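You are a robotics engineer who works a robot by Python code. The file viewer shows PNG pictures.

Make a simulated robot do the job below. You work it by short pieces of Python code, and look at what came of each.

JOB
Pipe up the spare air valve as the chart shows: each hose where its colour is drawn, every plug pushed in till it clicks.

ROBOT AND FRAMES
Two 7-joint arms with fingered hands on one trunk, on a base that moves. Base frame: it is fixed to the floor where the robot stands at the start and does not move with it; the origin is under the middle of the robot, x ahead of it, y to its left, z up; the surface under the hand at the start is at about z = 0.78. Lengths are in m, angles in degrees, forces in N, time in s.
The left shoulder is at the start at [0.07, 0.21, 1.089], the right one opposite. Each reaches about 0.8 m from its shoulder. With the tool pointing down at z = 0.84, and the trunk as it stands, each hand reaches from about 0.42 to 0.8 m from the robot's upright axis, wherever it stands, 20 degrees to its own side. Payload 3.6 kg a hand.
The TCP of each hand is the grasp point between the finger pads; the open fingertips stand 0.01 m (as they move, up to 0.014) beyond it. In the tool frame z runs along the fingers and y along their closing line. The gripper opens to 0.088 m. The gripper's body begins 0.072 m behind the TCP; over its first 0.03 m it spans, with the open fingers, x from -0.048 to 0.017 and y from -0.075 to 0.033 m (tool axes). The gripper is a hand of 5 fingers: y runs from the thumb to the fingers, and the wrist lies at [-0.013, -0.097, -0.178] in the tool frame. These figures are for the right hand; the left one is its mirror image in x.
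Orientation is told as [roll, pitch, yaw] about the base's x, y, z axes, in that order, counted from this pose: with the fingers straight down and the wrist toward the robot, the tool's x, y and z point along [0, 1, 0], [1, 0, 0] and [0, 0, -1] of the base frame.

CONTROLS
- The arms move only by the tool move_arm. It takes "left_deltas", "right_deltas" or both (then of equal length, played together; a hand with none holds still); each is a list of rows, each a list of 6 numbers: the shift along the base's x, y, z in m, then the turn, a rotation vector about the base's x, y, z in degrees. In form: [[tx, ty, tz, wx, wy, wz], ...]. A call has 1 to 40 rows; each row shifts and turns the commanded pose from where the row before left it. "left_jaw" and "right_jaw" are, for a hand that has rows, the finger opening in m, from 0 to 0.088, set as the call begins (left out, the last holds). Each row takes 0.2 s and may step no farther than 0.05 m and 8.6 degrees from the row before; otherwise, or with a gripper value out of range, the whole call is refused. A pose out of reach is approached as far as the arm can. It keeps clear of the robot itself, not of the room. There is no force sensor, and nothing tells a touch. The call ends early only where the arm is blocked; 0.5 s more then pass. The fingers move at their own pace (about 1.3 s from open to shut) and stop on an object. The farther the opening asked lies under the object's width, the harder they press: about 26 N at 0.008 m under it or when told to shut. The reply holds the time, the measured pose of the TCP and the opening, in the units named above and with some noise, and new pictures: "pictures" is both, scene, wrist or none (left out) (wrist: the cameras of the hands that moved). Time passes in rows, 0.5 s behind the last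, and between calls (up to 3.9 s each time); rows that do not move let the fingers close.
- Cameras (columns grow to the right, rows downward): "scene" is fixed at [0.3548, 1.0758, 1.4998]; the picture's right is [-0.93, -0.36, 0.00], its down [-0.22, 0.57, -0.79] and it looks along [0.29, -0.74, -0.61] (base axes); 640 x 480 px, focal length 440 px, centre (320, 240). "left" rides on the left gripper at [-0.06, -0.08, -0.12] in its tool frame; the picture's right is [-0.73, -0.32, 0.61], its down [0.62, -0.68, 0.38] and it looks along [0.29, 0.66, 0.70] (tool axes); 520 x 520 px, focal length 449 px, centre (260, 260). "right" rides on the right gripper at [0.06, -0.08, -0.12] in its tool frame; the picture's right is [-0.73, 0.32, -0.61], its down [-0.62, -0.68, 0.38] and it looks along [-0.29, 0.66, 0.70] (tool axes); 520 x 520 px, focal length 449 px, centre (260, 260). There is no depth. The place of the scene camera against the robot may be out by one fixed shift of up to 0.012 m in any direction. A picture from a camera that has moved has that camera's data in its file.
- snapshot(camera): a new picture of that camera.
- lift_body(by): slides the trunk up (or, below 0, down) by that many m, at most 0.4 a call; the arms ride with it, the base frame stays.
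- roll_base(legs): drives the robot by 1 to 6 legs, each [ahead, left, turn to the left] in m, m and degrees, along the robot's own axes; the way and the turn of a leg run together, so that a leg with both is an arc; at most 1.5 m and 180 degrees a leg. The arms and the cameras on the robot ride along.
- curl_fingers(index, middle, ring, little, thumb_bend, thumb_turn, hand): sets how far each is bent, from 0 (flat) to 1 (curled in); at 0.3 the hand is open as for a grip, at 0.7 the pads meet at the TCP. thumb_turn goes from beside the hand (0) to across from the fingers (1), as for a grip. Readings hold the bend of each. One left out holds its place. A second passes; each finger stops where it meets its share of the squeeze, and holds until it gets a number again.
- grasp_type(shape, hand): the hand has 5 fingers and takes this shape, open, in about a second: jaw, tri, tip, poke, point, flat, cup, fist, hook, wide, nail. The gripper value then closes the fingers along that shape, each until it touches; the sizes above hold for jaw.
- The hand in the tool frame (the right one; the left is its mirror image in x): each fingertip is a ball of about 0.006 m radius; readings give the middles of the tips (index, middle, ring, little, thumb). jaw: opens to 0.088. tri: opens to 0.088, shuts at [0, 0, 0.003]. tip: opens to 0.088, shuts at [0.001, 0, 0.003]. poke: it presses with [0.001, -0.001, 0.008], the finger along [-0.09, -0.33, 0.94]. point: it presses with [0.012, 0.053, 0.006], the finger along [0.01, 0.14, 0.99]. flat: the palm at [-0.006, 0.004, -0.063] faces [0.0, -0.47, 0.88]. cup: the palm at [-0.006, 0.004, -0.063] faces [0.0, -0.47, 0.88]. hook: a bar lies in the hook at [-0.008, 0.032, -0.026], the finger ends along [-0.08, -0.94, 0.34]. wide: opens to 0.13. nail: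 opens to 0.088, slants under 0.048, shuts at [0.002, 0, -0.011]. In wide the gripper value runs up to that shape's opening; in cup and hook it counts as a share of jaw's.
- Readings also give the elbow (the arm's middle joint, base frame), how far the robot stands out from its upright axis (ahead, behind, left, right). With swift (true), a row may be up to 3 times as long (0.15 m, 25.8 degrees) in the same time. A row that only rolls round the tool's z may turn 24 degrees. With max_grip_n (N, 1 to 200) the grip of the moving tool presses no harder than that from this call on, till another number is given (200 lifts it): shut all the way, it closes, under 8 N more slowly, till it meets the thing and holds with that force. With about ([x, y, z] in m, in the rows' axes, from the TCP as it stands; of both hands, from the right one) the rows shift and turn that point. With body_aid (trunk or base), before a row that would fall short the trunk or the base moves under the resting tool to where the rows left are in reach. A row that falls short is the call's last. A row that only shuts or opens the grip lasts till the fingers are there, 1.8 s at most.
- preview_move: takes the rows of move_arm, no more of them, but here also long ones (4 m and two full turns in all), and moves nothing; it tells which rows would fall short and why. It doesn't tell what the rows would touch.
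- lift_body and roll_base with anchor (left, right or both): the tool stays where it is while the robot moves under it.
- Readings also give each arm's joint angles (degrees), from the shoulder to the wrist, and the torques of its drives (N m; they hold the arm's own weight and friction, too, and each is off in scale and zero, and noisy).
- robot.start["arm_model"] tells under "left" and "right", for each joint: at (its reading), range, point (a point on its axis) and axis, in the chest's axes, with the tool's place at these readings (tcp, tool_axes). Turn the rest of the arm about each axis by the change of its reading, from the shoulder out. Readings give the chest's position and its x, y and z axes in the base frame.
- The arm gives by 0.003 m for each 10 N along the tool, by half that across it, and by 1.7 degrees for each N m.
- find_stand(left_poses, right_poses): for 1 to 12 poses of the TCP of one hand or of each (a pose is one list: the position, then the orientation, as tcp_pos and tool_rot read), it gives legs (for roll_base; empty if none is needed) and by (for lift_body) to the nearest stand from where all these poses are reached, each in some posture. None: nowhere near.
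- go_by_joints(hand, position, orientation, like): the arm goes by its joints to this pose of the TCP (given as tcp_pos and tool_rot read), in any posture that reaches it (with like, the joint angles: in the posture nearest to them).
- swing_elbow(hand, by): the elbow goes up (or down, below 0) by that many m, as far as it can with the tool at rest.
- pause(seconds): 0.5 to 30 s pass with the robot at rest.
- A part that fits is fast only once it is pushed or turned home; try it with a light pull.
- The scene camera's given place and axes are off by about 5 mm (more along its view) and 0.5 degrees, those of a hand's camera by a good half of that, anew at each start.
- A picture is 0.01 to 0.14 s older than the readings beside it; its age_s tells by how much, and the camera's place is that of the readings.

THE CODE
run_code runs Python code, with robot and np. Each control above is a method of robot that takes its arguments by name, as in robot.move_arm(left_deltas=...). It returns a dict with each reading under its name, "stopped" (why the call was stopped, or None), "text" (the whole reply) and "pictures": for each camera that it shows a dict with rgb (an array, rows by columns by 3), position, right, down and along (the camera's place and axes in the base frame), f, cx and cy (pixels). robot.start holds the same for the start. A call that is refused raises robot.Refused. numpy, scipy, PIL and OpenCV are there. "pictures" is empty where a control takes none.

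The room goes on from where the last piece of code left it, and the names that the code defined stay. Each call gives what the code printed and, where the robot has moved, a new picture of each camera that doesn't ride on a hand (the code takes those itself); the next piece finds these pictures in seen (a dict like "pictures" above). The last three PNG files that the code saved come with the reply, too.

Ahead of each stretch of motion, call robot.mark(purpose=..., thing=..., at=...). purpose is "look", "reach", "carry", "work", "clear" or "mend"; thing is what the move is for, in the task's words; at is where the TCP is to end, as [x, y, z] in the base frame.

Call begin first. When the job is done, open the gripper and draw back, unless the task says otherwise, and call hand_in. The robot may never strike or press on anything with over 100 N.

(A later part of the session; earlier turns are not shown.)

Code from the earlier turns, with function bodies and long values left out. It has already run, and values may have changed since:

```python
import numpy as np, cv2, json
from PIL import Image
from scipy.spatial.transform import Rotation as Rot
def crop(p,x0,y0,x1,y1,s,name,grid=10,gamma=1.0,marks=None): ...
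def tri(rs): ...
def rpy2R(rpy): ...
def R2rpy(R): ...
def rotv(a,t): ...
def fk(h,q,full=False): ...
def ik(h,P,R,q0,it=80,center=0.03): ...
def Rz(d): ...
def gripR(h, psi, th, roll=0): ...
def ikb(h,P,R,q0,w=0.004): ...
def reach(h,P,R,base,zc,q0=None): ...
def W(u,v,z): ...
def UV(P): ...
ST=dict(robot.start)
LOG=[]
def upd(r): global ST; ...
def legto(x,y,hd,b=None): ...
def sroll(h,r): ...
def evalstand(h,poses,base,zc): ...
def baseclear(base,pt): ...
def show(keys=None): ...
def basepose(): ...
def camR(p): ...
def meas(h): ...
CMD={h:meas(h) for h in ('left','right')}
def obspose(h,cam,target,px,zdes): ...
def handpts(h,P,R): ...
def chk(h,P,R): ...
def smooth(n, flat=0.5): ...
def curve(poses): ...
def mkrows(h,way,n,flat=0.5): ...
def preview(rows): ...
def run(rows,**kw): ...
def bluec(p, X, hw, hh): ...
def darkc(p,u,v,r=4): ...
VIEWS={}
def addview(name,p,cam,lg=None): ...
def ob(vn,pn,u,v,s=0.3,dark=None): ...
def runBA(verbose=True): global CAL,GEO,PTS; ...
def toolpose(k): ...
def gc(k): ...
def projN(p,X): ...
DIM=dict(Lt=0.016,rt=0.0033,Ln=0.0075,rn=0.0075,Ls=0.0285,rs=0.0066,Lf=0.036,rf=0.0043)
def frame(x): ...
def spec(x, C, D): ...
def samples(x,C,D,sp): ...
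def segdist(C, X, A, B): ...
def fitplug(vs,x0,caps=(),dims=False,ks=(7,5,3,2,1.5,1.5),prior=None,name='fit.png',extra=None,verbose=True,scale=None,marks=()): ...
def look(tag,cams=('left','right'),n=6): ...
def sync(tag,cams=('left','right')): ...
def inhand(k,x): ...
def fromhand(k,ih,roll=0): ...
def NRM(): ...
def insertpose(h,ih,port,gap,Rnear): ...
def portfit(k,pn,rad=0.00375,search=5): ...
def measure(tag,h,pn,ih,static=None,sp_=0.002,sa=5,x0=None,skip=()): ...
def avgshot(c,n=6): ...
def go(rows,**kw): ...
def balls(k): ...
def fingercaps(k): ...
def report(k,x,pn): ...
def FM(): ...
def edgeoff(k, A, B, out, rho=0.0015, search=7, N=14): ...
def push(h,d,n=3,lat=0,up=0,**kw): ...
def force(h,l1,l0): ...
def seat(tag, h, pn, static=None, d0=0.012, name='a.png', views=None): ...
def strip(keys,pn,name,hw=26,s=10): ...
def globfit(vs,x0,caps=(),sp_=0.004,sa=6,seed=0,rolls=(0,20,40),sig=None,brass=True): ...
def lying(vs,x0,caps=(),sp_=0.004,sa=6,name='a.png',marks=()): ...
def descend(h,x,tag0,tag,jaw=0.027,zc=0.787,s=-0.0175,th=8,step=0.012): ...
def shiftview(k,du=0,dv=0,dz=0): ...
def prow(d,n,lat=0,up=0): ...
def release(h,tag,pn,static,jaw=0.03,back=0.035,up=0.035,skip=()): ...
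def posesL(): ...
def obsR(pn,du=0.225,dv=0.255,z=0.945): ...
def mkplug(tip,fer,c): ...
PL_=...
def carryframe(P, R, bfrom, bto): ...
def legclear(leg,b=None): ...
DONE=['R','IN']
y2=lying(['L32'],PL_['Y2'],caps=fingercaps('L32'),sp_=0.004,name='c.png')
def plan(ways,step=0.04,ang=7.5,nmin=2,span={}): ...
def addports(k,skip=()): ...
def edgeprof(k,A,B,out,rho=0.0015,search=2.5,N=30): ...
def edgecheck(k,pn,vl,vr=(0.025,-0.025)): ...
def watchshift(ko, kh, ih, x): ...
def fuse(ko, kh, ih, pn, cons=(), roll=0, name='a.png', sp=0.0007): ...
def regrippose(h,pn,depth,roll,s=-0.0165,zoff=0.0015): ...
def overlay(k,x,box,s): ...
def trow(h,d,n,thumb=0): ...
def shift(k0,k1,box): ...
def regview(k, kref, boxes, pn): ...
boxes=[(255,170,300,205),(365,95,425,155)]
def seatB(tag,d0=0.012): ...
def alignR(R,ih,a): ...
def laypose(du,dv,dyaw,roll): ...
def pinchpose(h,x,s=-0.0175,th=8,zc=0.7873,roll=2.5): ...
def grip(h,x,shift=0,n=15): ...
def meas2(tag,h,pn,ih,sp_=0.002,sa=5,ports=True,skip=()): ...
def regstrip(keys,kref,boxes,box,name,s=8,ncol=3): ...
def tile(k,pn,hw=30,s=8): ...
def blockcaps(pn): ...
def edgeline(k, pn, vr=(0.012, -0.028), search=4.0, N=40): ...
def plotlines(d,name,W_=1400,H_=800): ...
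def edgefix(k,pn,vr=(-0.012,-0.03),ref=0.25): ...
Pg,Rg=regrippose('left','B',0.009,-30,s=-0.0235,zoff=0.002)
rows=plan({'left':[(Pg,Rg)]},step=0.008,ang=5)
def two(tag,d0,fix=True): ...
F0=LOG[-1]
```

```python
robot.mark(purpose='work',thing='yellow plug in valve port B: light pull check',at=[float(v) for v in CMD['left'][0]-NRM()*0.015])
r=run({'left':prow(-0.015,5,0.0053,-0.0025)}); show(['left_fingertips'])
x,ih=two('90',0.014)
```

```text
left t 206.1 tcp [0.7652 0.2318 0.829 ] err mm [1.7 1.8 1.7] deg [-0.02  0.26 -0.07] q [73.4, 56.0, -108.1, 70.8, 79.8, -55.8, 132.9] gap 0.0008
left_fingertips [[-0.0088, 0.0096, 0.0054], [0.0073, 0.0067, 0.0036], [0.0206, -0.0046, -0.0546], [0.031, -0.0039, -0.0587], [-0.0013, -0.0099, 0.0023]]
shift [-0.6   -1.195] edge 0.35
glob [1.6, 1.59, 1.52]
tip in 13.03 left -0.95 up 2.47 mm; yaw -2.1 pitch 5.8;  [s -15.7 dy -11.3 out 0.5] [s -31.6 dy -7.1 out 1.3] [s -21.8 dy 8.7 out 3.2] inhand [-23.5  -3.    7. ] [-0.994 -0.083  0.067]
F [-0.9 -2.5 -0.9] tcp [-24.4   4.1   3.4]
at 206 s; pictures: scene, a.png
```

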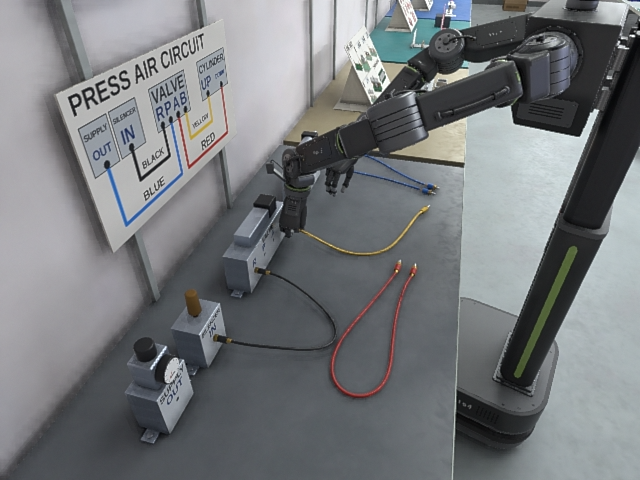

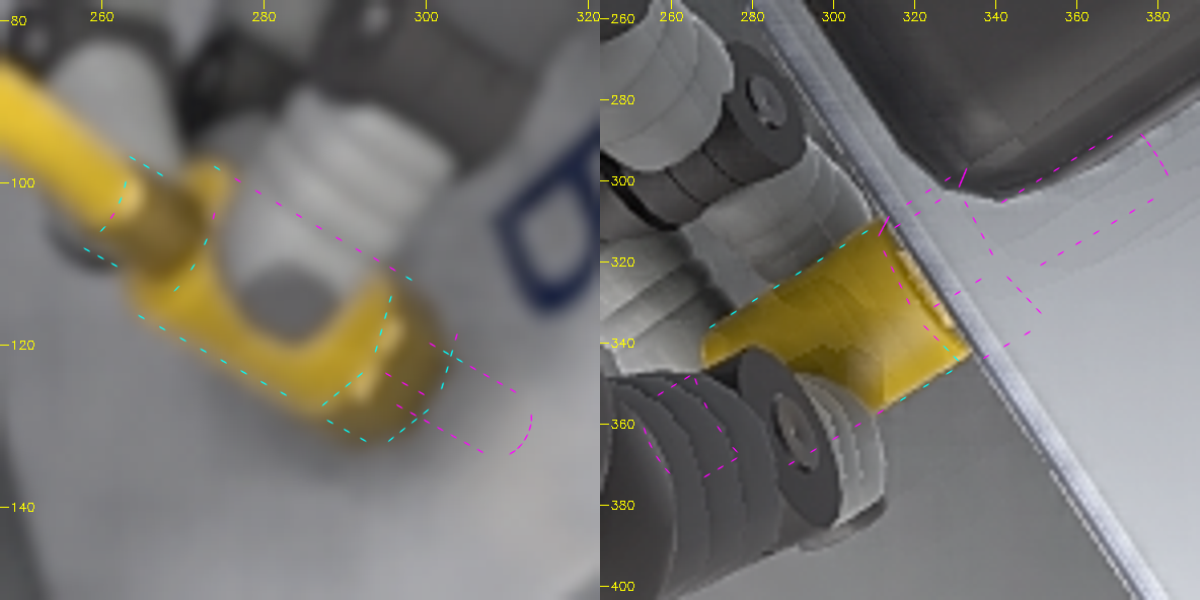

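```python
def release(h,tag,pn,kref,bx,jaw=0.03,back=0.028,up=0.035,skip=(),fwd=0.0015):
    o='left' if h=='right' else 'right'; kh,ko=h[0].upper()+tag,o[0].upper()+tag
    P,R=CMD[h]; T=P-R[:,2]*up-back*NRM()
    robot.mark(purpose='clear',thing='plug in port '+pn,at=[float(v) for v in T])
    rows=plan({h:[(P-R[:,2]*0.016-0.006*NRM(),R),(T,R)]},step=0.018); rows[h]=[[0]*6,[0]*6]+rows[h]
    r=run(rows,**{h+'_jaw':jaw})
    look(tag); regview(ko,kref,bx,pn)
    addports(kh,skip=skip); runBA(False)
    g=globfit([ko,kh],np.r_[PTS[pn],GEO[1],0,0],caps=fingercaps(kh),sp_=0.001,sa=3)
    xs=fitplug([ko,kh],g,caps=fingercaps(kh),name='a.png',ks=(2.5,2,1.5),marks=[PTS[pn]]); report(kh,xs,pn)
    print('cam',(FM().T@(gc(kh)['position']-PTS[pn])*1e3).round(0))
release('left','91','B','R52',boxes,skip=DONE,back=0.022)
Image.fromarray(np.hstack([tile('L74','B',30,10),tile('L91','B',30,10)])).save('b.png')
```

```text
left t 208.4 tcp [0.736  0.2443 0.8577] err mm [ 0.9 -0.4  0.4] deg [ 0.   -0.   -0.32] q [78.9, 64.4, -111.1, 83.1, 77.1, -58.0, 136.4] gap 0.0306
L91 P [267.75  73.45] off [1.34 0.27] res 0.099 con 0.73
L91 A [346.5  181.35] off [1.28 0.24] res 0.1 con 0.72
glob [1.97, 1.91, 1.89]
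plug [0.7899 0.2303 0.8248 4.3895 0.1546 5.8784] sd [0.05 0.08 0.16] [0.2 0.4 1.8] cost 50.0 n [60, 71] 
tip in 14.05 left 0.16 up -0.72 mm; yaw -0.9 pitch 0.2;  [s -46.7 dy -19.7 out 34.8] [s -59.7 dy -21.5 out 32.3] [s -52.9 dy 22.2 out 35.9] inhand [-47.2  -0.5  45.2] [-0.99  -0.012  0.144]
cam [-12.  15. 185.]
at 208 s; pictures: scene, a.png, b.png
```

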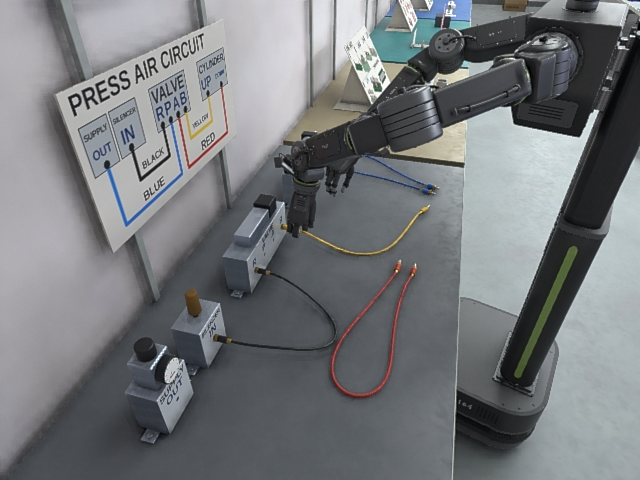

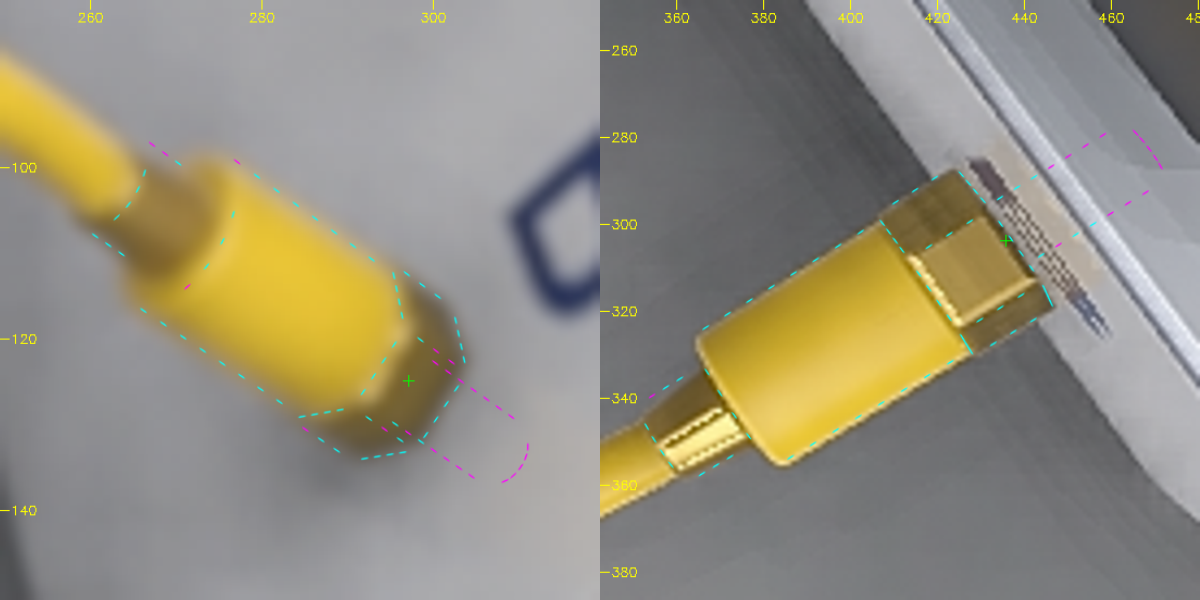

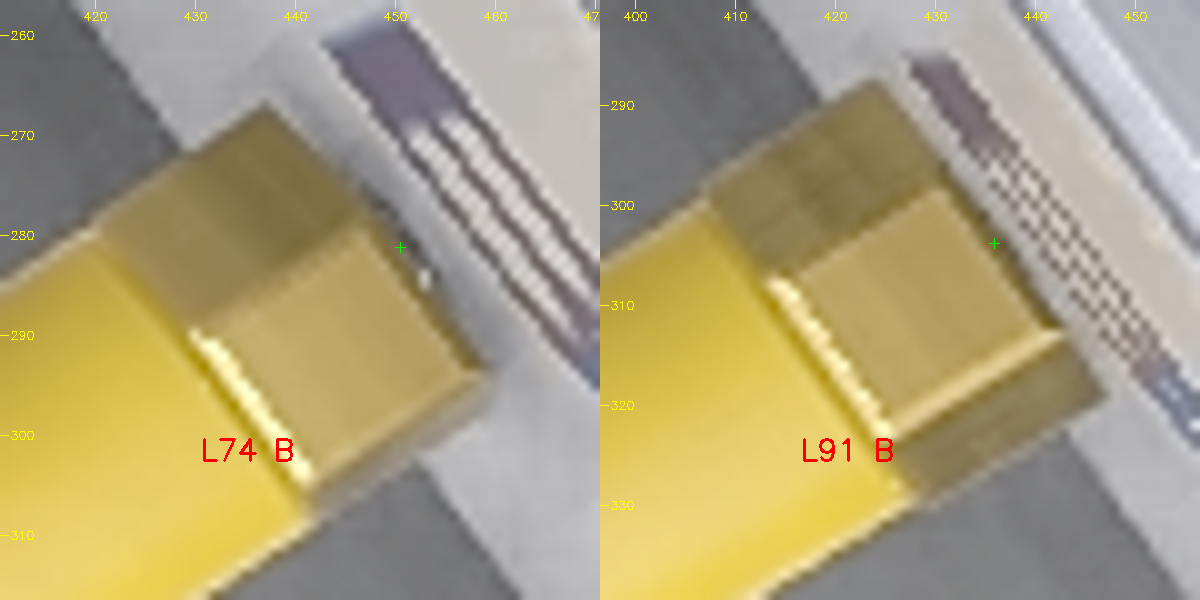

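```python
addview('S4',avgshot('scene'),'scene')
crop(VIEWS['S4']['p'],270,150,450,290,6,'b.png',gamma=0.8,marks=projN(gc('S4'),np.array([y2[:3],PL_['R1'][:3],PL_['R2'][:3],PL_['B1'][:3],PL_['B2'][:3]])))
sync('91',('left',))
Pg,Rg=pinchpose('left',y2,s=-0.0178,zc=0.7878); Pa=Pg+[0,0,0.045]
Po,Ro=obsR('UP',du=0.215,dv=0.245,z=0.94)
print(chk('left',Pa,Rg),chk('left',Pg,Rg),chk('right',Po,Ro)); print(handpts('right',Po,Ro)); print(handpts('left',Pa,Rg))
IH0=(np.array([-0.0179,-0.001,0.0053]),np.array([-0.99,0.0,0.143]))
for roll in(-30,-35,-45):
    Pi,Ri=insertpose('left',IH0,'UP',-0.012,gripR('left',GEO[1],8,roll)); print(roll,chk('left',Pi,Ri),handpts('left',Pi,Ri))
P,R=CMD['left']; Rm=Rot.from_rotvec(Rot.from_matrix(Rg@R.T).as_rotvec()*0.25).as_matrix()@R
rows=plan({'left':[(P+[-0.07,-0.04,0.02],Rm),(Pa,Rg)],'right':[(Po,Ro)]},span={'right':(0,0.7)}); print(len(rows['left']))
print(robot.preview_move(left_deltas=rows['left'],right_deltas=rows['right'])['text'])
```

```text
(array([ 10.,  49., -73., 135., -13., -69.,  78.]), np.float64(0.0), 9, array([0.38, 0.28, 1.04])) (array([  7.,  47., -73., 126., -18., -62.,  80.]), np.float64(0.0), 18, array([0.37, 0.28, 1.03])) (array([  78.,   16., -125.,   61.,   -7.,   20.,   86.]), np.float64(0.0), 22, array([ 0.42, -0.45,  1.17]))
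{'tcp': [0.7, -0.25, 0.841], 'thumb': [0.675, -0.292, 0.83], 'index': [0.721, -0.206, 0.848], 'little': [0.753, -0.231, 0.867], 'knuck': [0.703, -0.223, 0.896], 'wrist': [0.638, -0.365, 0.996], 'cam': [0.592, -0.304, 0.94]}
{'tcp': [0.452, -0.088, 0.836], 'thumb': [0.407, -0.067, 0.833], 'index': [0.494, -0.114, 0.837], 'little': [0.512, -0.075, 0.849], 'knuck': [0.481, -0.105, 0.888], 'wrist': [0.375, -0.009, 1.006], 'cam': [0.357, -0.09, 0.959]}
-30 (array([  73.,   29., -105.,   63.,   76.,  -65.,  152.]), np.float64(0.0), 16, array([0.57, 0.13, 1.16])) {'tcp': [0.787, -0.056, 0.827], 'thumb': [0.787, -0.1, 0.852], 'index': [0.792, -0.015, 0.802], 'little': [0.749, -0.009, 0.813], 'knuck': [0.79, -0.001, 0.854], 'wrist': [0.749, -0.053, 1.027], 'cam': [0.829, -0.062, 0.978]}
-35 (array([ 65.,  33., -91.,  64.,  70., -66., 148.]), np.float64(0.0), 15, array([0.56, 0.15, 1.14])) {'tcp': [0.787, -0.056, 0.827], 'thumb': [0.787, -0.098, 0.855], 'index': [0.792, -0.017, 0.798], 'little': [0.749, -0.011, 0.808], 'knuck': [0.79, 0.002, 0.849], 'wrist': [0.749, -0.036, 1.026], 'cam': [0.829, -0.049, 0.977]}
-45 (array([ 54.,  36., -71.,  66.,  66., -65., 140.]), np.float64(0.0), 16, array([0.53, 0.18, 1.1 ])) {'tcp': [0.787, -0.056, 0.827], 'thumb': [0.787, -0.092, 0.861], 'index': [0.792, -0.022, 0.791], 'little': [0.749, -0.014, 0.8], 'knuck': [0.79, 0.005, 0.838], 'wrist': [0.749, -0.001, 1.019], 'cam': [0.829, -0.023, 0.973]}
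22
every row is in reach
left fingertips at the last pose, as now bent (base frame): [[0.477, -0.058, 0.834], [0.482, -0.045, 0.832], [0.462, -0.016, 0.879], [0.464, -0.006, 0.883], [0.439, -0.037, 0.833]]
right fingertips at the last pose, as now bent (base frame): [[0.724, -0.159, 0.841], [0.737, -0.165, 0.842], [0.732, -0.202, 0.885], [0.74, -0.208, 0.891], [0.712, -0.199, 0.834]]
at 208 s; pictures: scene, b.png
```

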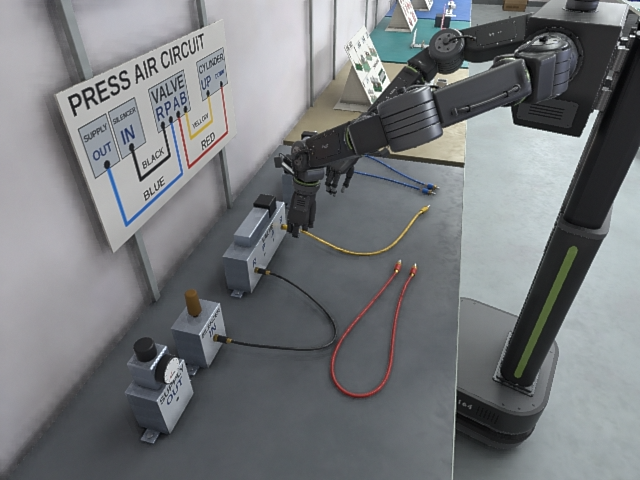

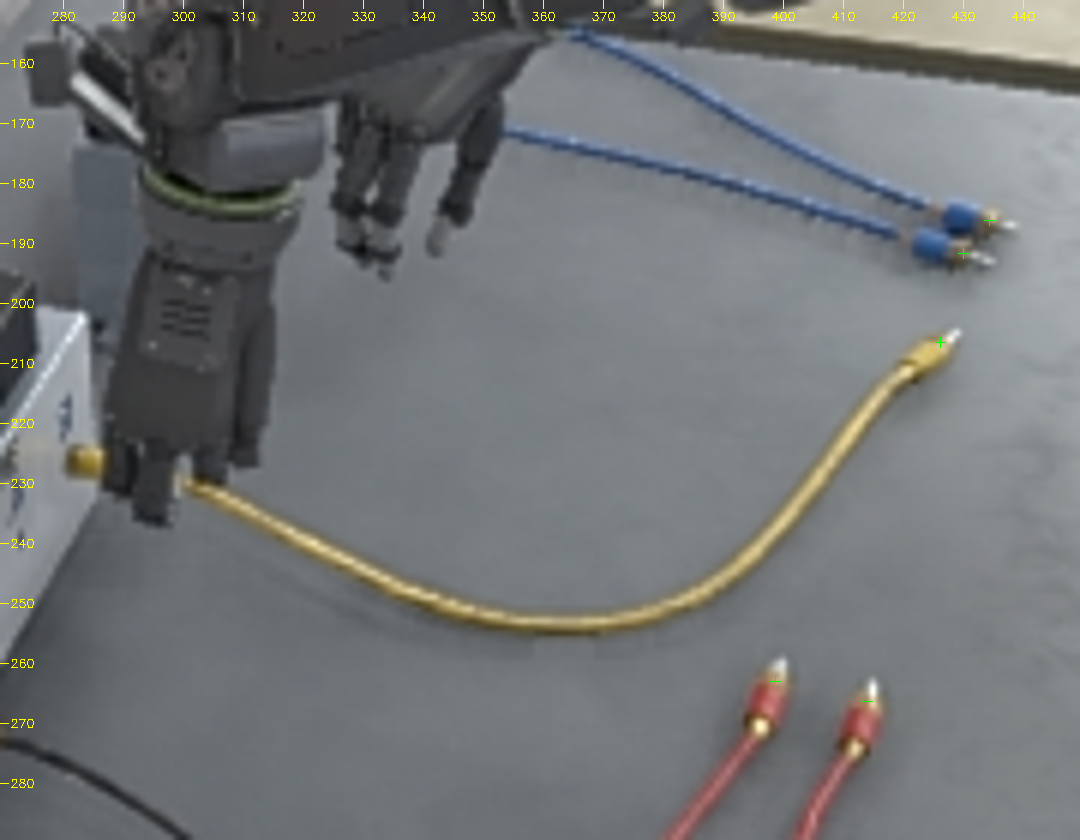

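```python
robot.mark(purpose='reach',thing='second plug of the yellow hose',at=[float(v) for v in Pg])
r=go(rows,left_jaw=0.03)
look('92'); x=lying(['L92'],y2,caps=fingercaps('L92'),marks=balls('L92'))
addports('R92',skip=DONE); runBA(False)
Image.fromarray(np.hstack([VIEWS[k]['p']['rgb'] for k in('L92','R92')])).save('b.png')
```

```text
left t 214.1 tcp [ 0.4593 -0.0428  0.8352] err mm [ 0.5  1.1 -0.6] deg [-0.02  0.22 -0.01] q [52.7, 46.7, -119.4, 135.2, -12.1, -75.7, 108.2] gap 0.0306
right t 214.1 tcp [ 0.7206 -0.1802  0.8407] err mm [-0.9  0.2 -0. ] deg [ 0.16 -0.05  0.14] q [78.5, 15.5, -125.5, 62.0, -5.5, 20.0, 84.5] gap 0.031
glob [1.2, 1.11, 1.1]
plug [   0.4516   -0.0589    0.789  -110.5458   -3.0428   -7.0661] sd [0.11 0.08 0.21] [0.4 0.9 1.3] cost 10.8 n [53] 
R92 UP [296.2  127.87] off [0.87 0.95] res 0.055 con 0.79
at 214 s; pictures: scene, a.png, b.png
```

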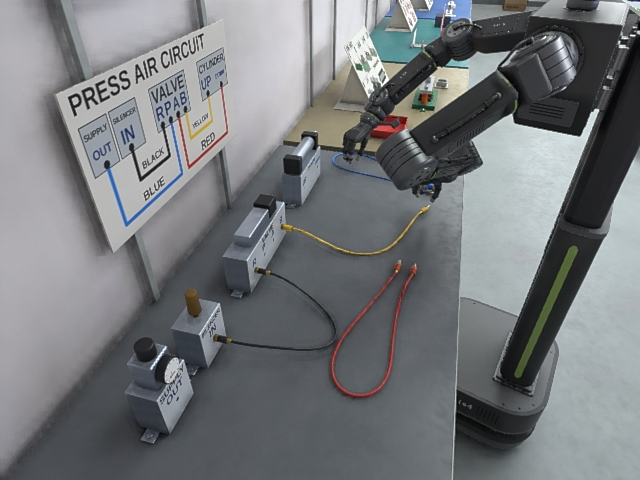

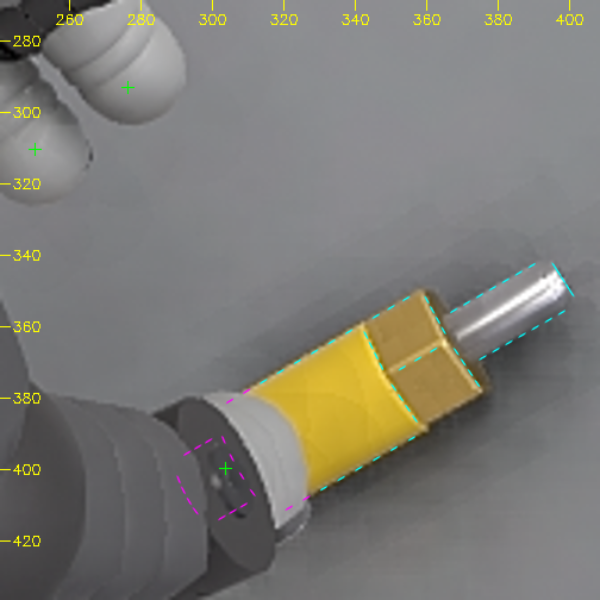

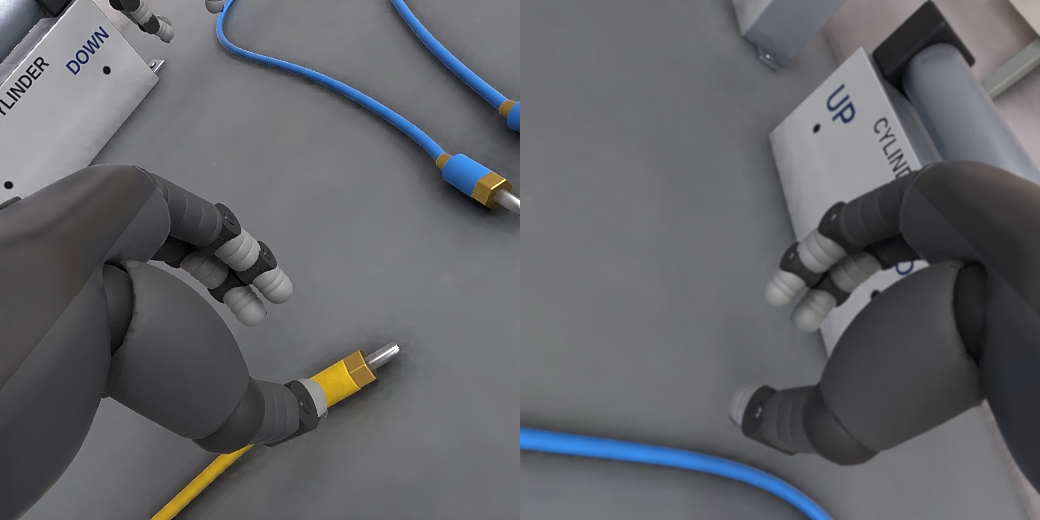

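```python
x=descend('left',x,'92','93',jaw=0.03,zc=0.7878,s=-0.0178); show(['left_fingertips'])
```

```text
left t 215.6 tcp [ 0.4592 -0.043   0.7919] err mm [ 0.4 -0.9  1.1] deg [-0.02  0.22  0.34] q [48.9, 44.2, -120.3, 126.7, -16.2, -71.3, 111.6] gap 0.0306
glob [1.17, 1.1, 1.09]
plug [   0.451    -0.0585    0.789  -110.0287   -2.4263   -6.5468] sd [0.14 0.1  0.2 ] [0.7 1.1 1.3] cost 21.2 n [65] 
tip in -370.20 left -448.44 up -37.25 mm; yaw -115.4 pitch -2.4;  [s -10.9 dy -22.1 out -0.6] [s -23.7 dy -24.1 out -3.5] [s -17.7 dy 19.7 out 0.2] inhand [-17.1  -2.3   5.1] [-0.983  0.002  0.182]
ball z [np.float64(0.7897), np.float64(0.7874), np.float64(0.7891)]
left_fingertips [[-0.0063, 0.0198, 0.0037], [0.0069, 0.0218, 0.0043], [0.0202, -0.0058, -0.047], [0.0303, -0.0071, -0.0528], [0.0002, -0.022, 0.0017]]
at 216 s; pictures: scene, a.png
```

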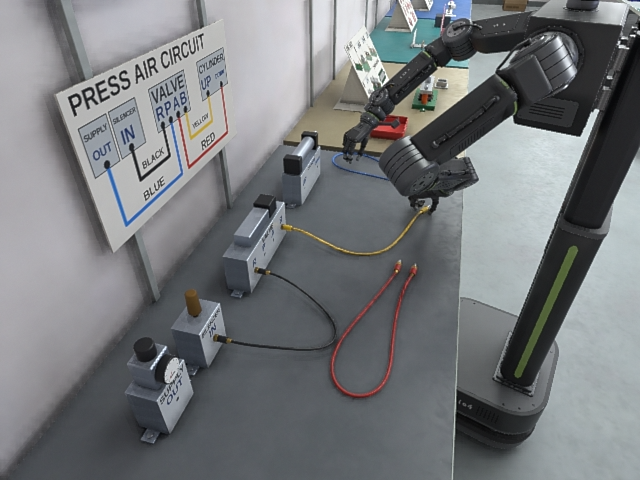

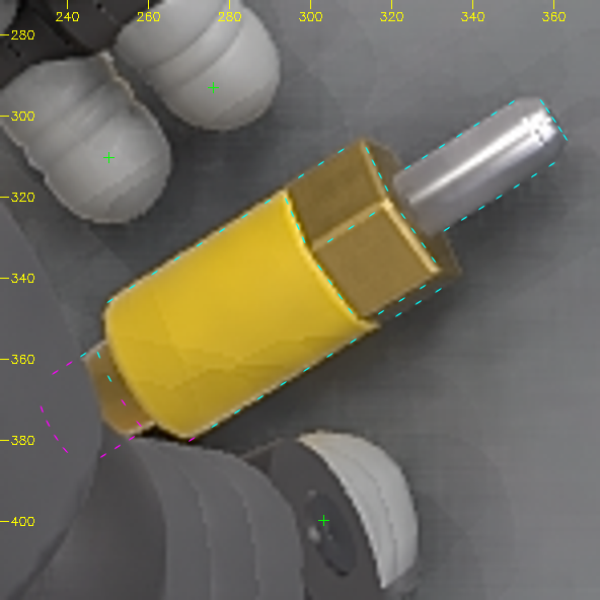

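```python
grip('left',x,-0.0005)
look('94',('left',)); x=fitplug(['L94'],x,caps=fingercaps('L94'),name='a.png',ks=(4,3,2,1.5),prior=[.02,.02,.0005,20,3,60],marks=balls('L94')); IH=report('L94',x,'UP')
sync('94',('left',))
def carryways(h,IH,pn,roll,gap=0.022,lift=0.035,mid=None,turn=None):
    P,R=CMD[h]; P1,R1=insertpose(h,IH,pn,gap,gripR(h,GEO[1],8,roll))
    psi0=fromhand_(P,R,IH)[3]; dpsi=(GEO[1]-psi0+180)%360-180 if turn is None else turn
    return P1,R1,psi0,dpsi
def fromhand_(P,R,ih):
    O=P+R@ih[0]; a=R@ih[1]; return np.r_[O,np.degrees(np.arctan2(a[1],a[0])),np.degrees(np.arcsin(a[2])),0]
P1,R1,psi0,dpsi=carryways('left',IH,'UP',-30); P,R=CMD['left']; print(P,P1,psi0,dpsi)
ways=[(P+[0.003,0,0.03],gripR('left',psi0+6,8,1)),(np.array([0.53,-0.05,0.845]),gripR('left',psi0+0.5*dpsi,8,-8)),(np.array([0.65,-0.015,0.84]),gripR('left',psi0+0.88*dpsi,8,-22)),(P1,R1)]
rows=plan({'left':ways}); print(len(rows['left'])); print(robot.preview_move(left_deltas=rows['left'])['text'])
```

```text
left t 217.1 tcp [ 0.4585 -0.0426  0.7916] err mm [-0.5 -1.   0.8] deg [-0.02  0.22  0.34] q [49.0, 44.4, -120.4, 126.8, -16.2, -71.3, 111.6] gap 0.0082
left_fingertips [[-0.0072, 0.0071, 0.003], [0.0075, 0.0075, 0.0027], [0.0218, -0.0064, -0.0492], [0.0303, -0.0073, -0.0534], [-0.0002, -0.0134, 0.002]]
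left_bend [0.69, 0.68, 0.97, 0.98, 0.63, 1.0]
plug [   0.4527   -0.0571    0.7888 -104.9473  -11.6642   -3.5298] sd [0.38 0.13 0.57] [0.9 1.2 2.9] cost 18.5 n [36] 
tip in -367.18 left -56.66 up -39.66 mm; yaw -110.3 pitch -11.7;  [s -8.4 dy -8.2 out -0.7] [s -22.2 dy -9.7 out -5.1] [s -17.0 dy 11.6 out -2.6] inhand [-16.   -0.4   5.2] [-0.937  0.082  0.34 ]
[ 0.4587 -0.0416  0.7917] [0.7568 0.0165 0.8242] -104.9472614849488 110.27101317963104
26
left hand would fall short: row 11, 12, 13, 14, 15, 16, 17, 18, 19 (row 11: the arm would meet the robot's body; short by 0.003 m and 2.0 degrees; another posture of the arm reaches the last pose; with body_aid the robot looks for a place from which the rows are in reach)
left fingertips at the last pose, as now bent (base frame): [[0.766, 0.022, 0.821], [0.752, 0.02, 0.816], [0.719, 0.029, 0.86], [0.709, 0.028, 0.861], [0.758, 0.003, 0.829]]
at 217 s; pictures: scene, a.png
```

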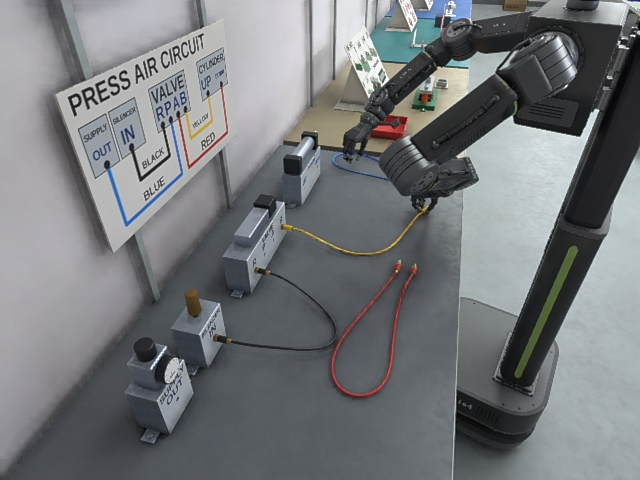

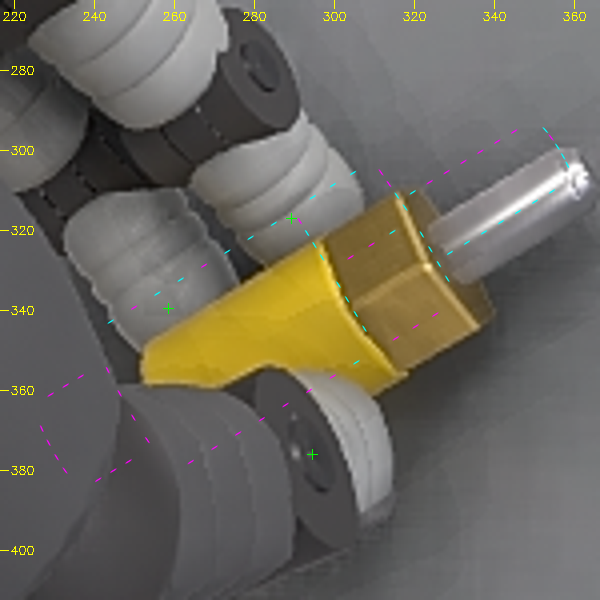

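```python
x0=np.array([0.451,-0.0585,0.789,-110.0,-2,0]); g=globfit(['L94'],x0,caps=fingercaps('L94'),sig=[0.002,0.002,0.0003,4,1.0])
x=fitplug(['L94'],g,caps=fingercaps('L94'),name='a.png',ks=(2,1.5),prior=[.02,.02,.0004,20,1.5,60],marks=balls('L94')); IH=report('L94',x,'UP')
P1,R1,psi0,dpsi=carryways('left',IH,'UP',-30); P,R=CMD['left']
for nm,w in dict(a=[((0.56,-0.02),0.35,-8),((0.66,0.0),0.8,-22)],b=[((0.56,-0.03),0.45,-15),((0.66,0.0),0.85,-28)],c=[((0.58,-0.02),0.35,-15),((0.68,0.005),0.8,-28)]).items():
    ways=[(P+[0.004,0,0.03],gripR('left',psi0+4,8,1))]+[(np.array([*p,0.843]),gripR('left',psi0+f*dpsi,8,ro)) for p,f,ro in w]+[(P1,R1)]
    rows=plan({'left':ways}); print(nm,len(rows['left']),robot.preview_move(left_deltas=rows['left'])['text'].split('\n')[0]); globals()['rows_'+nm]=rows
```

```text
glob [1.22, 1.09, 1.08]
plug [   0.449    -0.0569    0.7886 -110.8688   -2.2106   -2.6797] sd [0.45 0.11 0.68] [0.7 1.  1.2] cost 11.6 n [50] 
tip in -372.29 left -55.88 up -37.60 mm; yaw -116.2 pitch -2.2;  [s -10.4 dy -10.9 out 0.6] [s -24.9 dy -11.1 out -1.7] [s -17.2 dy 9.7 out 0.4] inhand [-17.2  -3.9   5.4] [-0.984 -0.012  0.178]
a 25 every row is in reach
b 25 every row is in reach
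c 25 every row is in reach
at 217 s; pictures: scene, a.png
```

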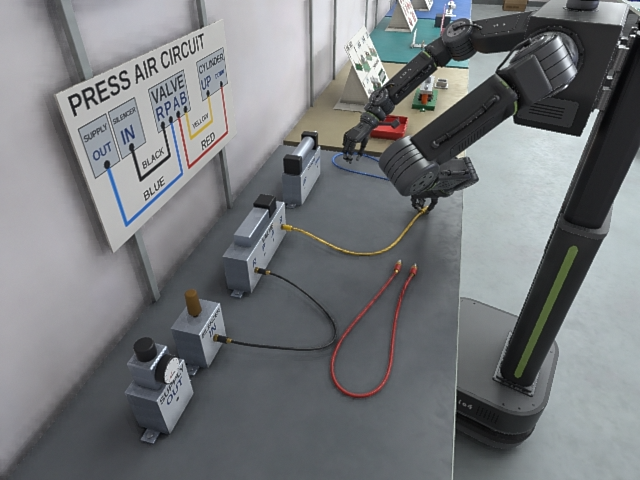

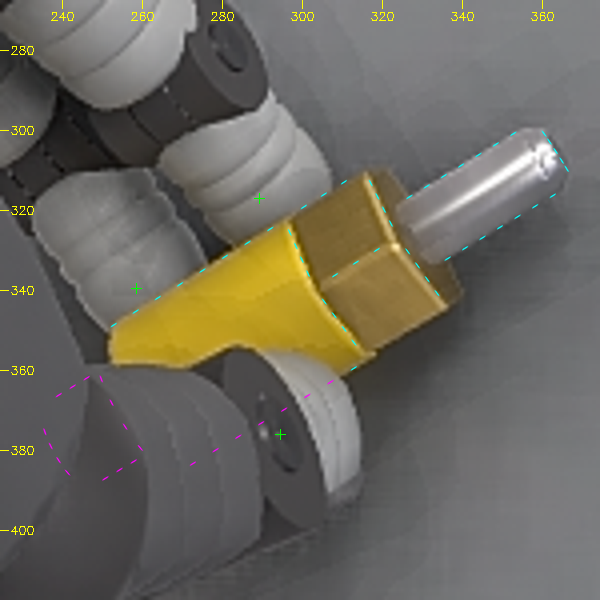

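```python
robot.mark(purpose='carry',thing='yellow plug to cylinder port UP',at=[float(v) for v in P1])
r=go(rows_b); show(['left_fingertips'])
boxesU=[(240,115,275,160),(305,85,340,125)]
look('95'); print(regview('R95','R92',boxesU,'UP'))
x,IH=meas2('95','left','UP',IH,ports=True,skip=DONE)
Image.fromarray(np.hstack([VIEWS[k]['p']['rgb'] for k in('L95','R95')])).save('b.png')
```

```text
left t 223.0 tcp [0.7563 0.0185 0.826 ] err mm [ 0.9 -1.   0.3] deg [ 0.31  0.05 -0.15] q [71.3, 34.8, -103.4, 76.2, 68.0, -66.9, 162.9] gap 0.0056
left_fingertips [[-0.0067, 0.0076, 0.0046], [0.0068, 0.0078, 0.0043], [0.0214, -0.0046, -0.0555], [0.031, -0.0043, -0.0595], [0.0003, -0.0134, 0.0022]]
[-0.045 -0.375]
L95 UP [419.5  266.51] off [-1.21 -2.32] res 0.118 con 0.6
glob [1.96, 1.86, 1.79]
plug [ 0.7741  0.0144  0.8236  2.7943  1.8123 24.7104] sd [0.06 0.03 0.14] [0.2 0.4 1.1] cost 37.2 n [53, 50] 
tip in -21.82 left -3.34 up -1.51 mm; yaw -2.5 pitch 1.8;  [s -11.5 dy -11.3 out 1.3] [s -24.8 dy -10.7 out -0.6] [s -17.4 dy 10.1 out 2.7] inhand [-17.   -4.4   7.9] [-0.983 -0.064  0.17 ]
at 223 s; pictures: scene, a.png, b.png
```

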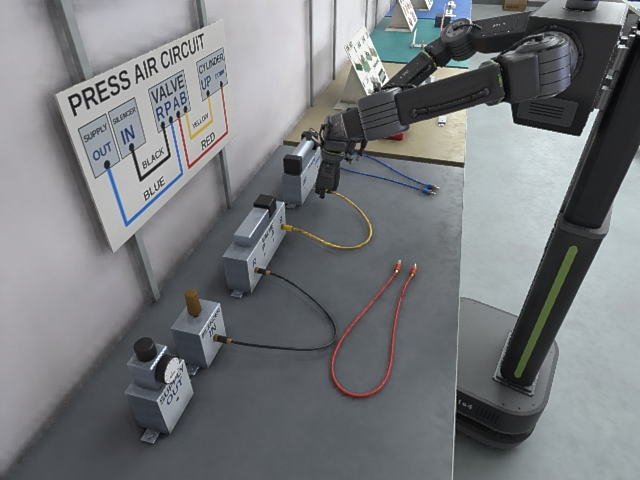

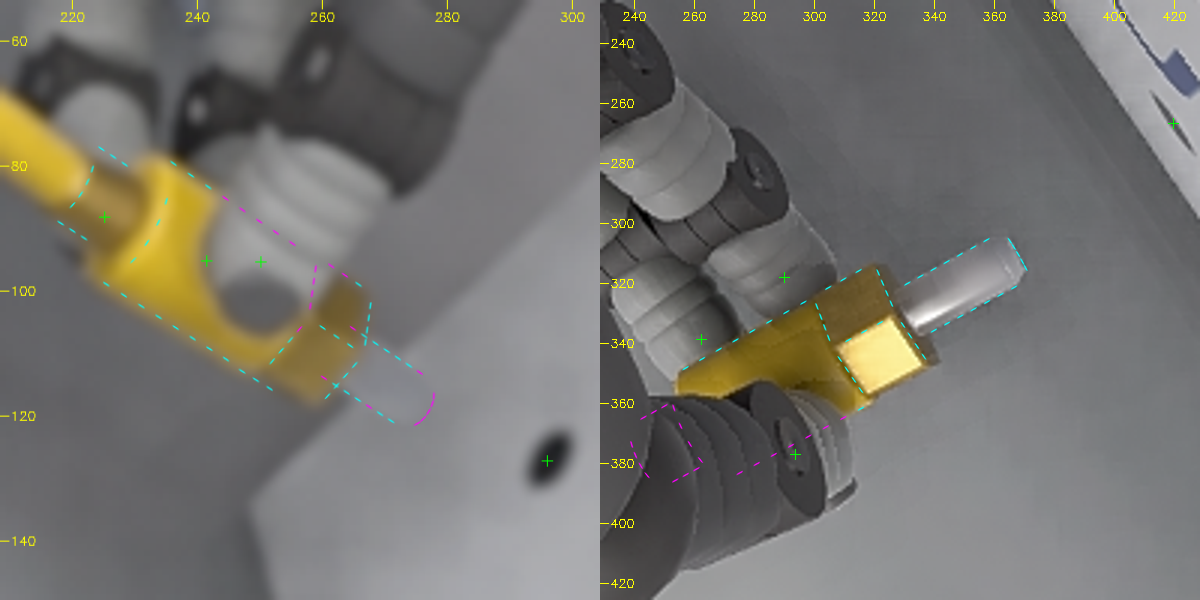

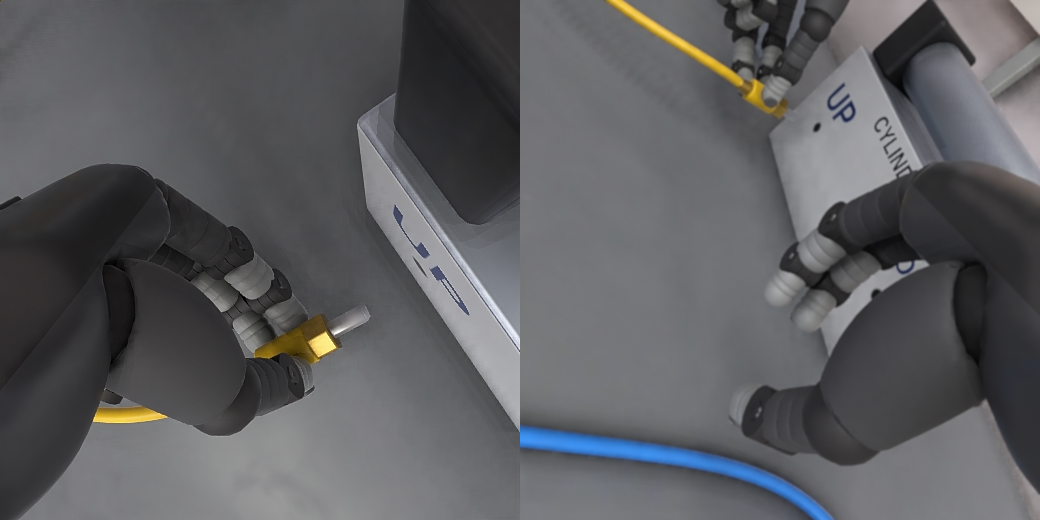

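```python
boxesU=[(350,115,390,165)]
sync('95',('left',))
P1,R1=insertpose('left',IH,'UP',0.002,CMD['left'][1])
robot.mark(purpose='work',thing='yellow plug into cylinder port UP',at=[float(v) for v in P1+NRM()*0.016])
r=go(plan({'left':[(P1,R1)]},step=0.009,ang=4))
look('96'); print(regview('R96','R92',boxesU,'UP'))
x,IH=meas2('96','left','UP',IH,ports=False,sp_=0.001,sa=2); show(['left_fingertips'])
Image.fromarray(VIEWS['L96']['p']['rgb']).save('b.png')
```

```text
left t 224.2 tcp [0.7753 0.0219 0.8285] err mm [ 0.5 -0.5  0.3] deg [-0.05  0.03 -0.26] q [71.1, 32.1, -101.5, 68.5, 72.0, -68.0, 158.3] gap 0.0056
[ 0.6  -0.75]
glob [1.94, 1.85, 1.77]
plug [ 0.7938  0.0188  0.8245  5.0641  1.8883 24.9374] sd [0.06 0.04 0.14] [0.2 0.3 1.1] cost 32.3 n [51, 49] 
tip in -1.84 left -0.19 up -0.68 mm; yaw -0.3 pitch 1.9;  [s -11.7 dy -10.5 out 2.7] [s -25.1 dy -9.6 out 1.1] [s -17.2 dy 10.9 out 4.3] inhand [-17.   -3.9   9. ] [-0.986 -0.081  0.142]
left_fingertips [[-0.0067, 0.0076, 0.0046], [0.0068, 0.0078, 0.0043], [0.0214, -0.0046, -0.0555], [0.031, -0.0043, -0.0595], [0.0003, -0.0134, 0.0022]]
at 224 s; pictures: scene, a.png, b.png
```

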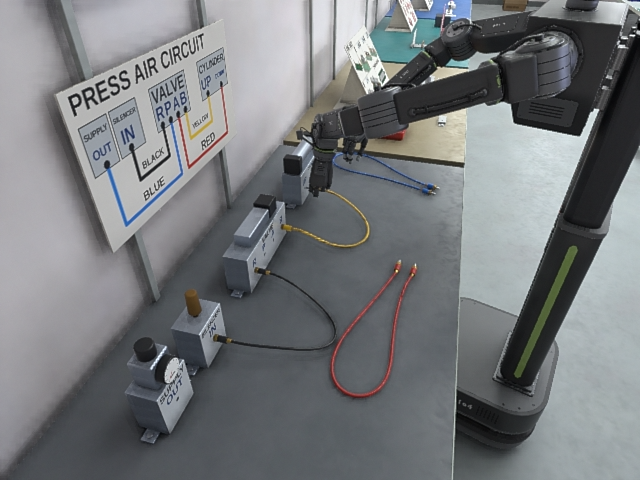

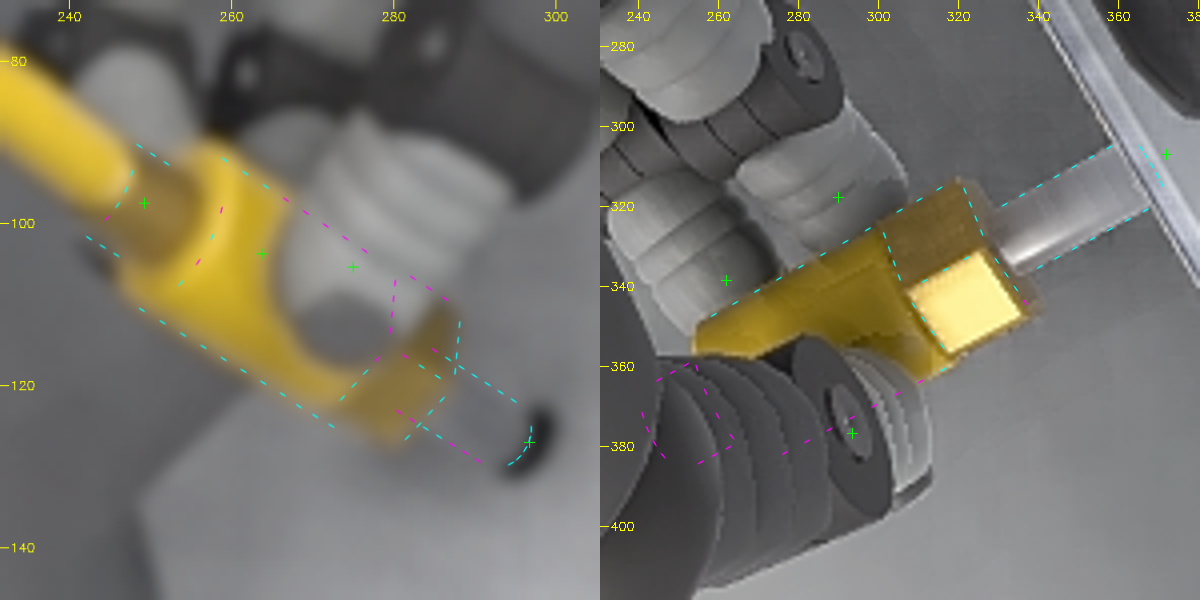

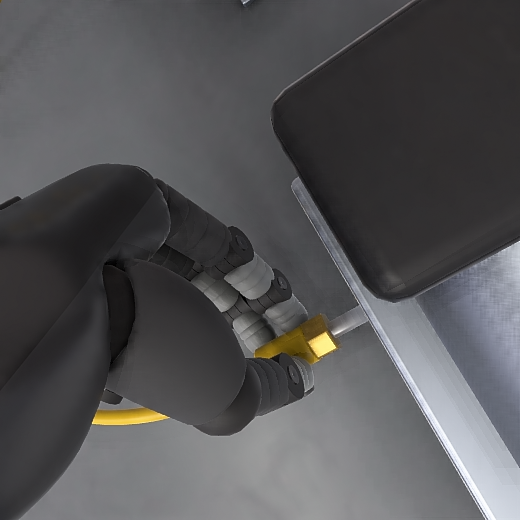

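```python
F0=LOG[-1]
def one(tag,h,pn,kref,bx,d0):
    o='left' if h=='right' else 'right'; ko=o[0].upper()+tag
    look(tag); d=regview(ko,kref,bx,pn); print('shift',d)
    x,ih=seat(tag,h,pn,None,d0=d0); print('F',force(h,LOG[-1],F0).round(1),'tcp',(FM().T@(np.array(ST[h+'_tcp_pos'])-PTS[pn])*1e3).round(1)); return x,ih
r=run({'left':prow(0.0015,1,0.0002,0.0005)+prow(0.009,3)}); show(['left_fingertips'])
x,ih=one('97','left','UP','R92',boxesU,0.004)
```

```text
left t 225.4 tcp [0.7838 0.0238 0.8281] err mm [-1.5  0.2 -0.6] deg [-0.08  0.2  -0.16] q [70.9, 30.9, -100.8, 65.1, 73.0, -68.0, 155.8] gap 0.0056
left_fingertips [[-0.0067, 0.0076, 0.0046], [0.0068, 0.0078, 0.0043], [0.0214, -0.0046, -0.0555], [0.031, -0.0043, -0.0595], [0.0003, -0.0134, 0.0022]]
shift [0.58 0.3 ]
glob [0.81, 0.78, 0.77]
plug [ 0.8     0.0197  0.8256  4.4292 -0.2604 25.0933] sd [0.35 0.33 0.18] [0.7 0.5 2.8] cost 23.4 n [51] 
tip in 4.44 left -0.05 up -0.08 mm; yaw -0.9 pitch -0.3;  [s -9.4 dy -11.6 out 1.7] [s -22.7 dy -10.8 out -0.4] [s -15.1 dy 9.8 out 3.1] inhand [-14.7  -4.7   8. ] [-0.981 -0.075  0.177]
F [ 6.3 -0.8  0.7] tcp [-25.3   5.8   2.5]
at 225 s; pictures: scene, a.png
```

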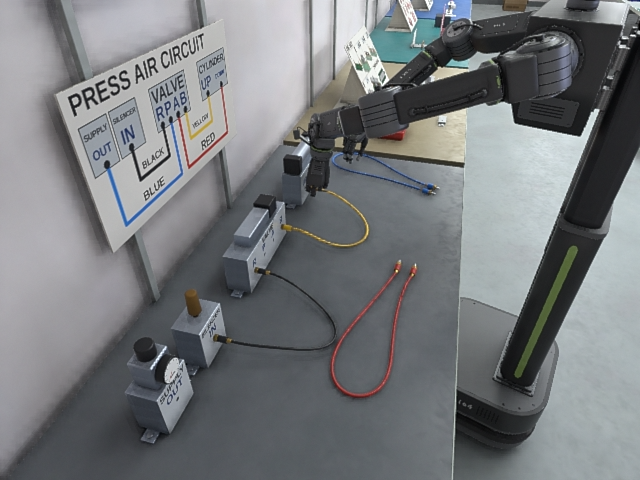

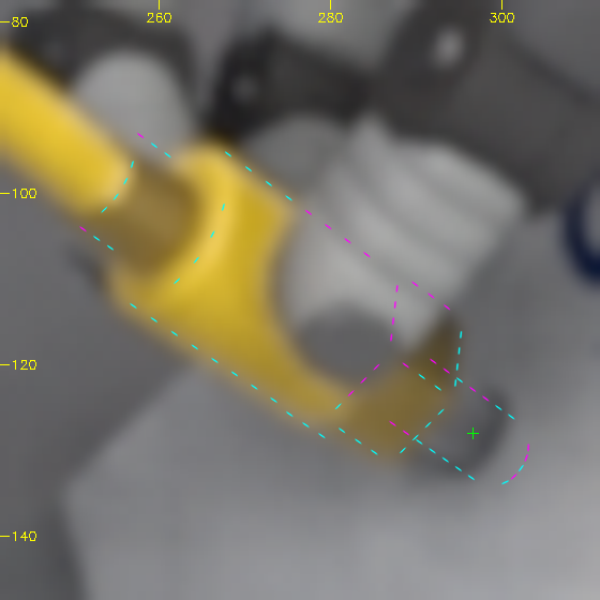

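```python
def regrippose(h,pn,depth,roll,s=-0.0235,zoff=0.001,yoff=0.0):
    R=gripR(h,GEO[1],8,roll); G=PTS[pn]+NRM()*(depth-DIM['Lt']+s)
    return G-R@np.array([0,yoff,zoff]),R
r=run({'left':trow('left',0.0085,3,thumb=0.001)+[[0.]*6]+trow('left',-0.0065,2,thumb=-0.001)})
print(force('left',LOG[-1],F0).round(1)); show(['left_fingertips'])
x,ih=one('98','left','UP','R92',boxesU,0.009)
```

```text
left t 226.9 tcp [0.7882 0.0235 0.8282] err mm [ 0.9 -0.3 -0.5] deg [-0.02 -0.15  0.04] q [70.7, 30.4, -100.3, 63.8, 72.9, -68.0, 155.1] gap 0.0055
[ 1.8 -0.8 -1.5]
left_fingertips [[-0.0067, 0.0076, 0.0046], [0.0086, 0.0083, 0.0045], [0.0214, -0.0046, -0.0555], [0.031, -0.0043, -0.0595], [0.0003, -0.0134, 0.0022]]
shift [ 0.61 -1.37]
glob [0.75, 0.74, 0.74]
plug [ 0.8062  0.02    0.8247  5.6949  2.3325 20.7472] sd [0.41 0.35 0.23] [0.7 0.4 3. ] cost 24.8 n [53] 
tip in 10.62 left 0.01 up -0.36 mm; yaw 0.4 pitch 2.3;  [s -11.2 dy -11.2 out 2.4] [s -26.4 dy -10.8 out 0.4] [s -16.9 dy 10.2 out 4.0] inhand [-16.6  -4.5   8.5] [-0.988 -0.076  0.133]
F [ 1.8 -0.8 -1.5] tcp [-20.9   5.1   2.6]
at 227 s; pictures: scene, a.png
```

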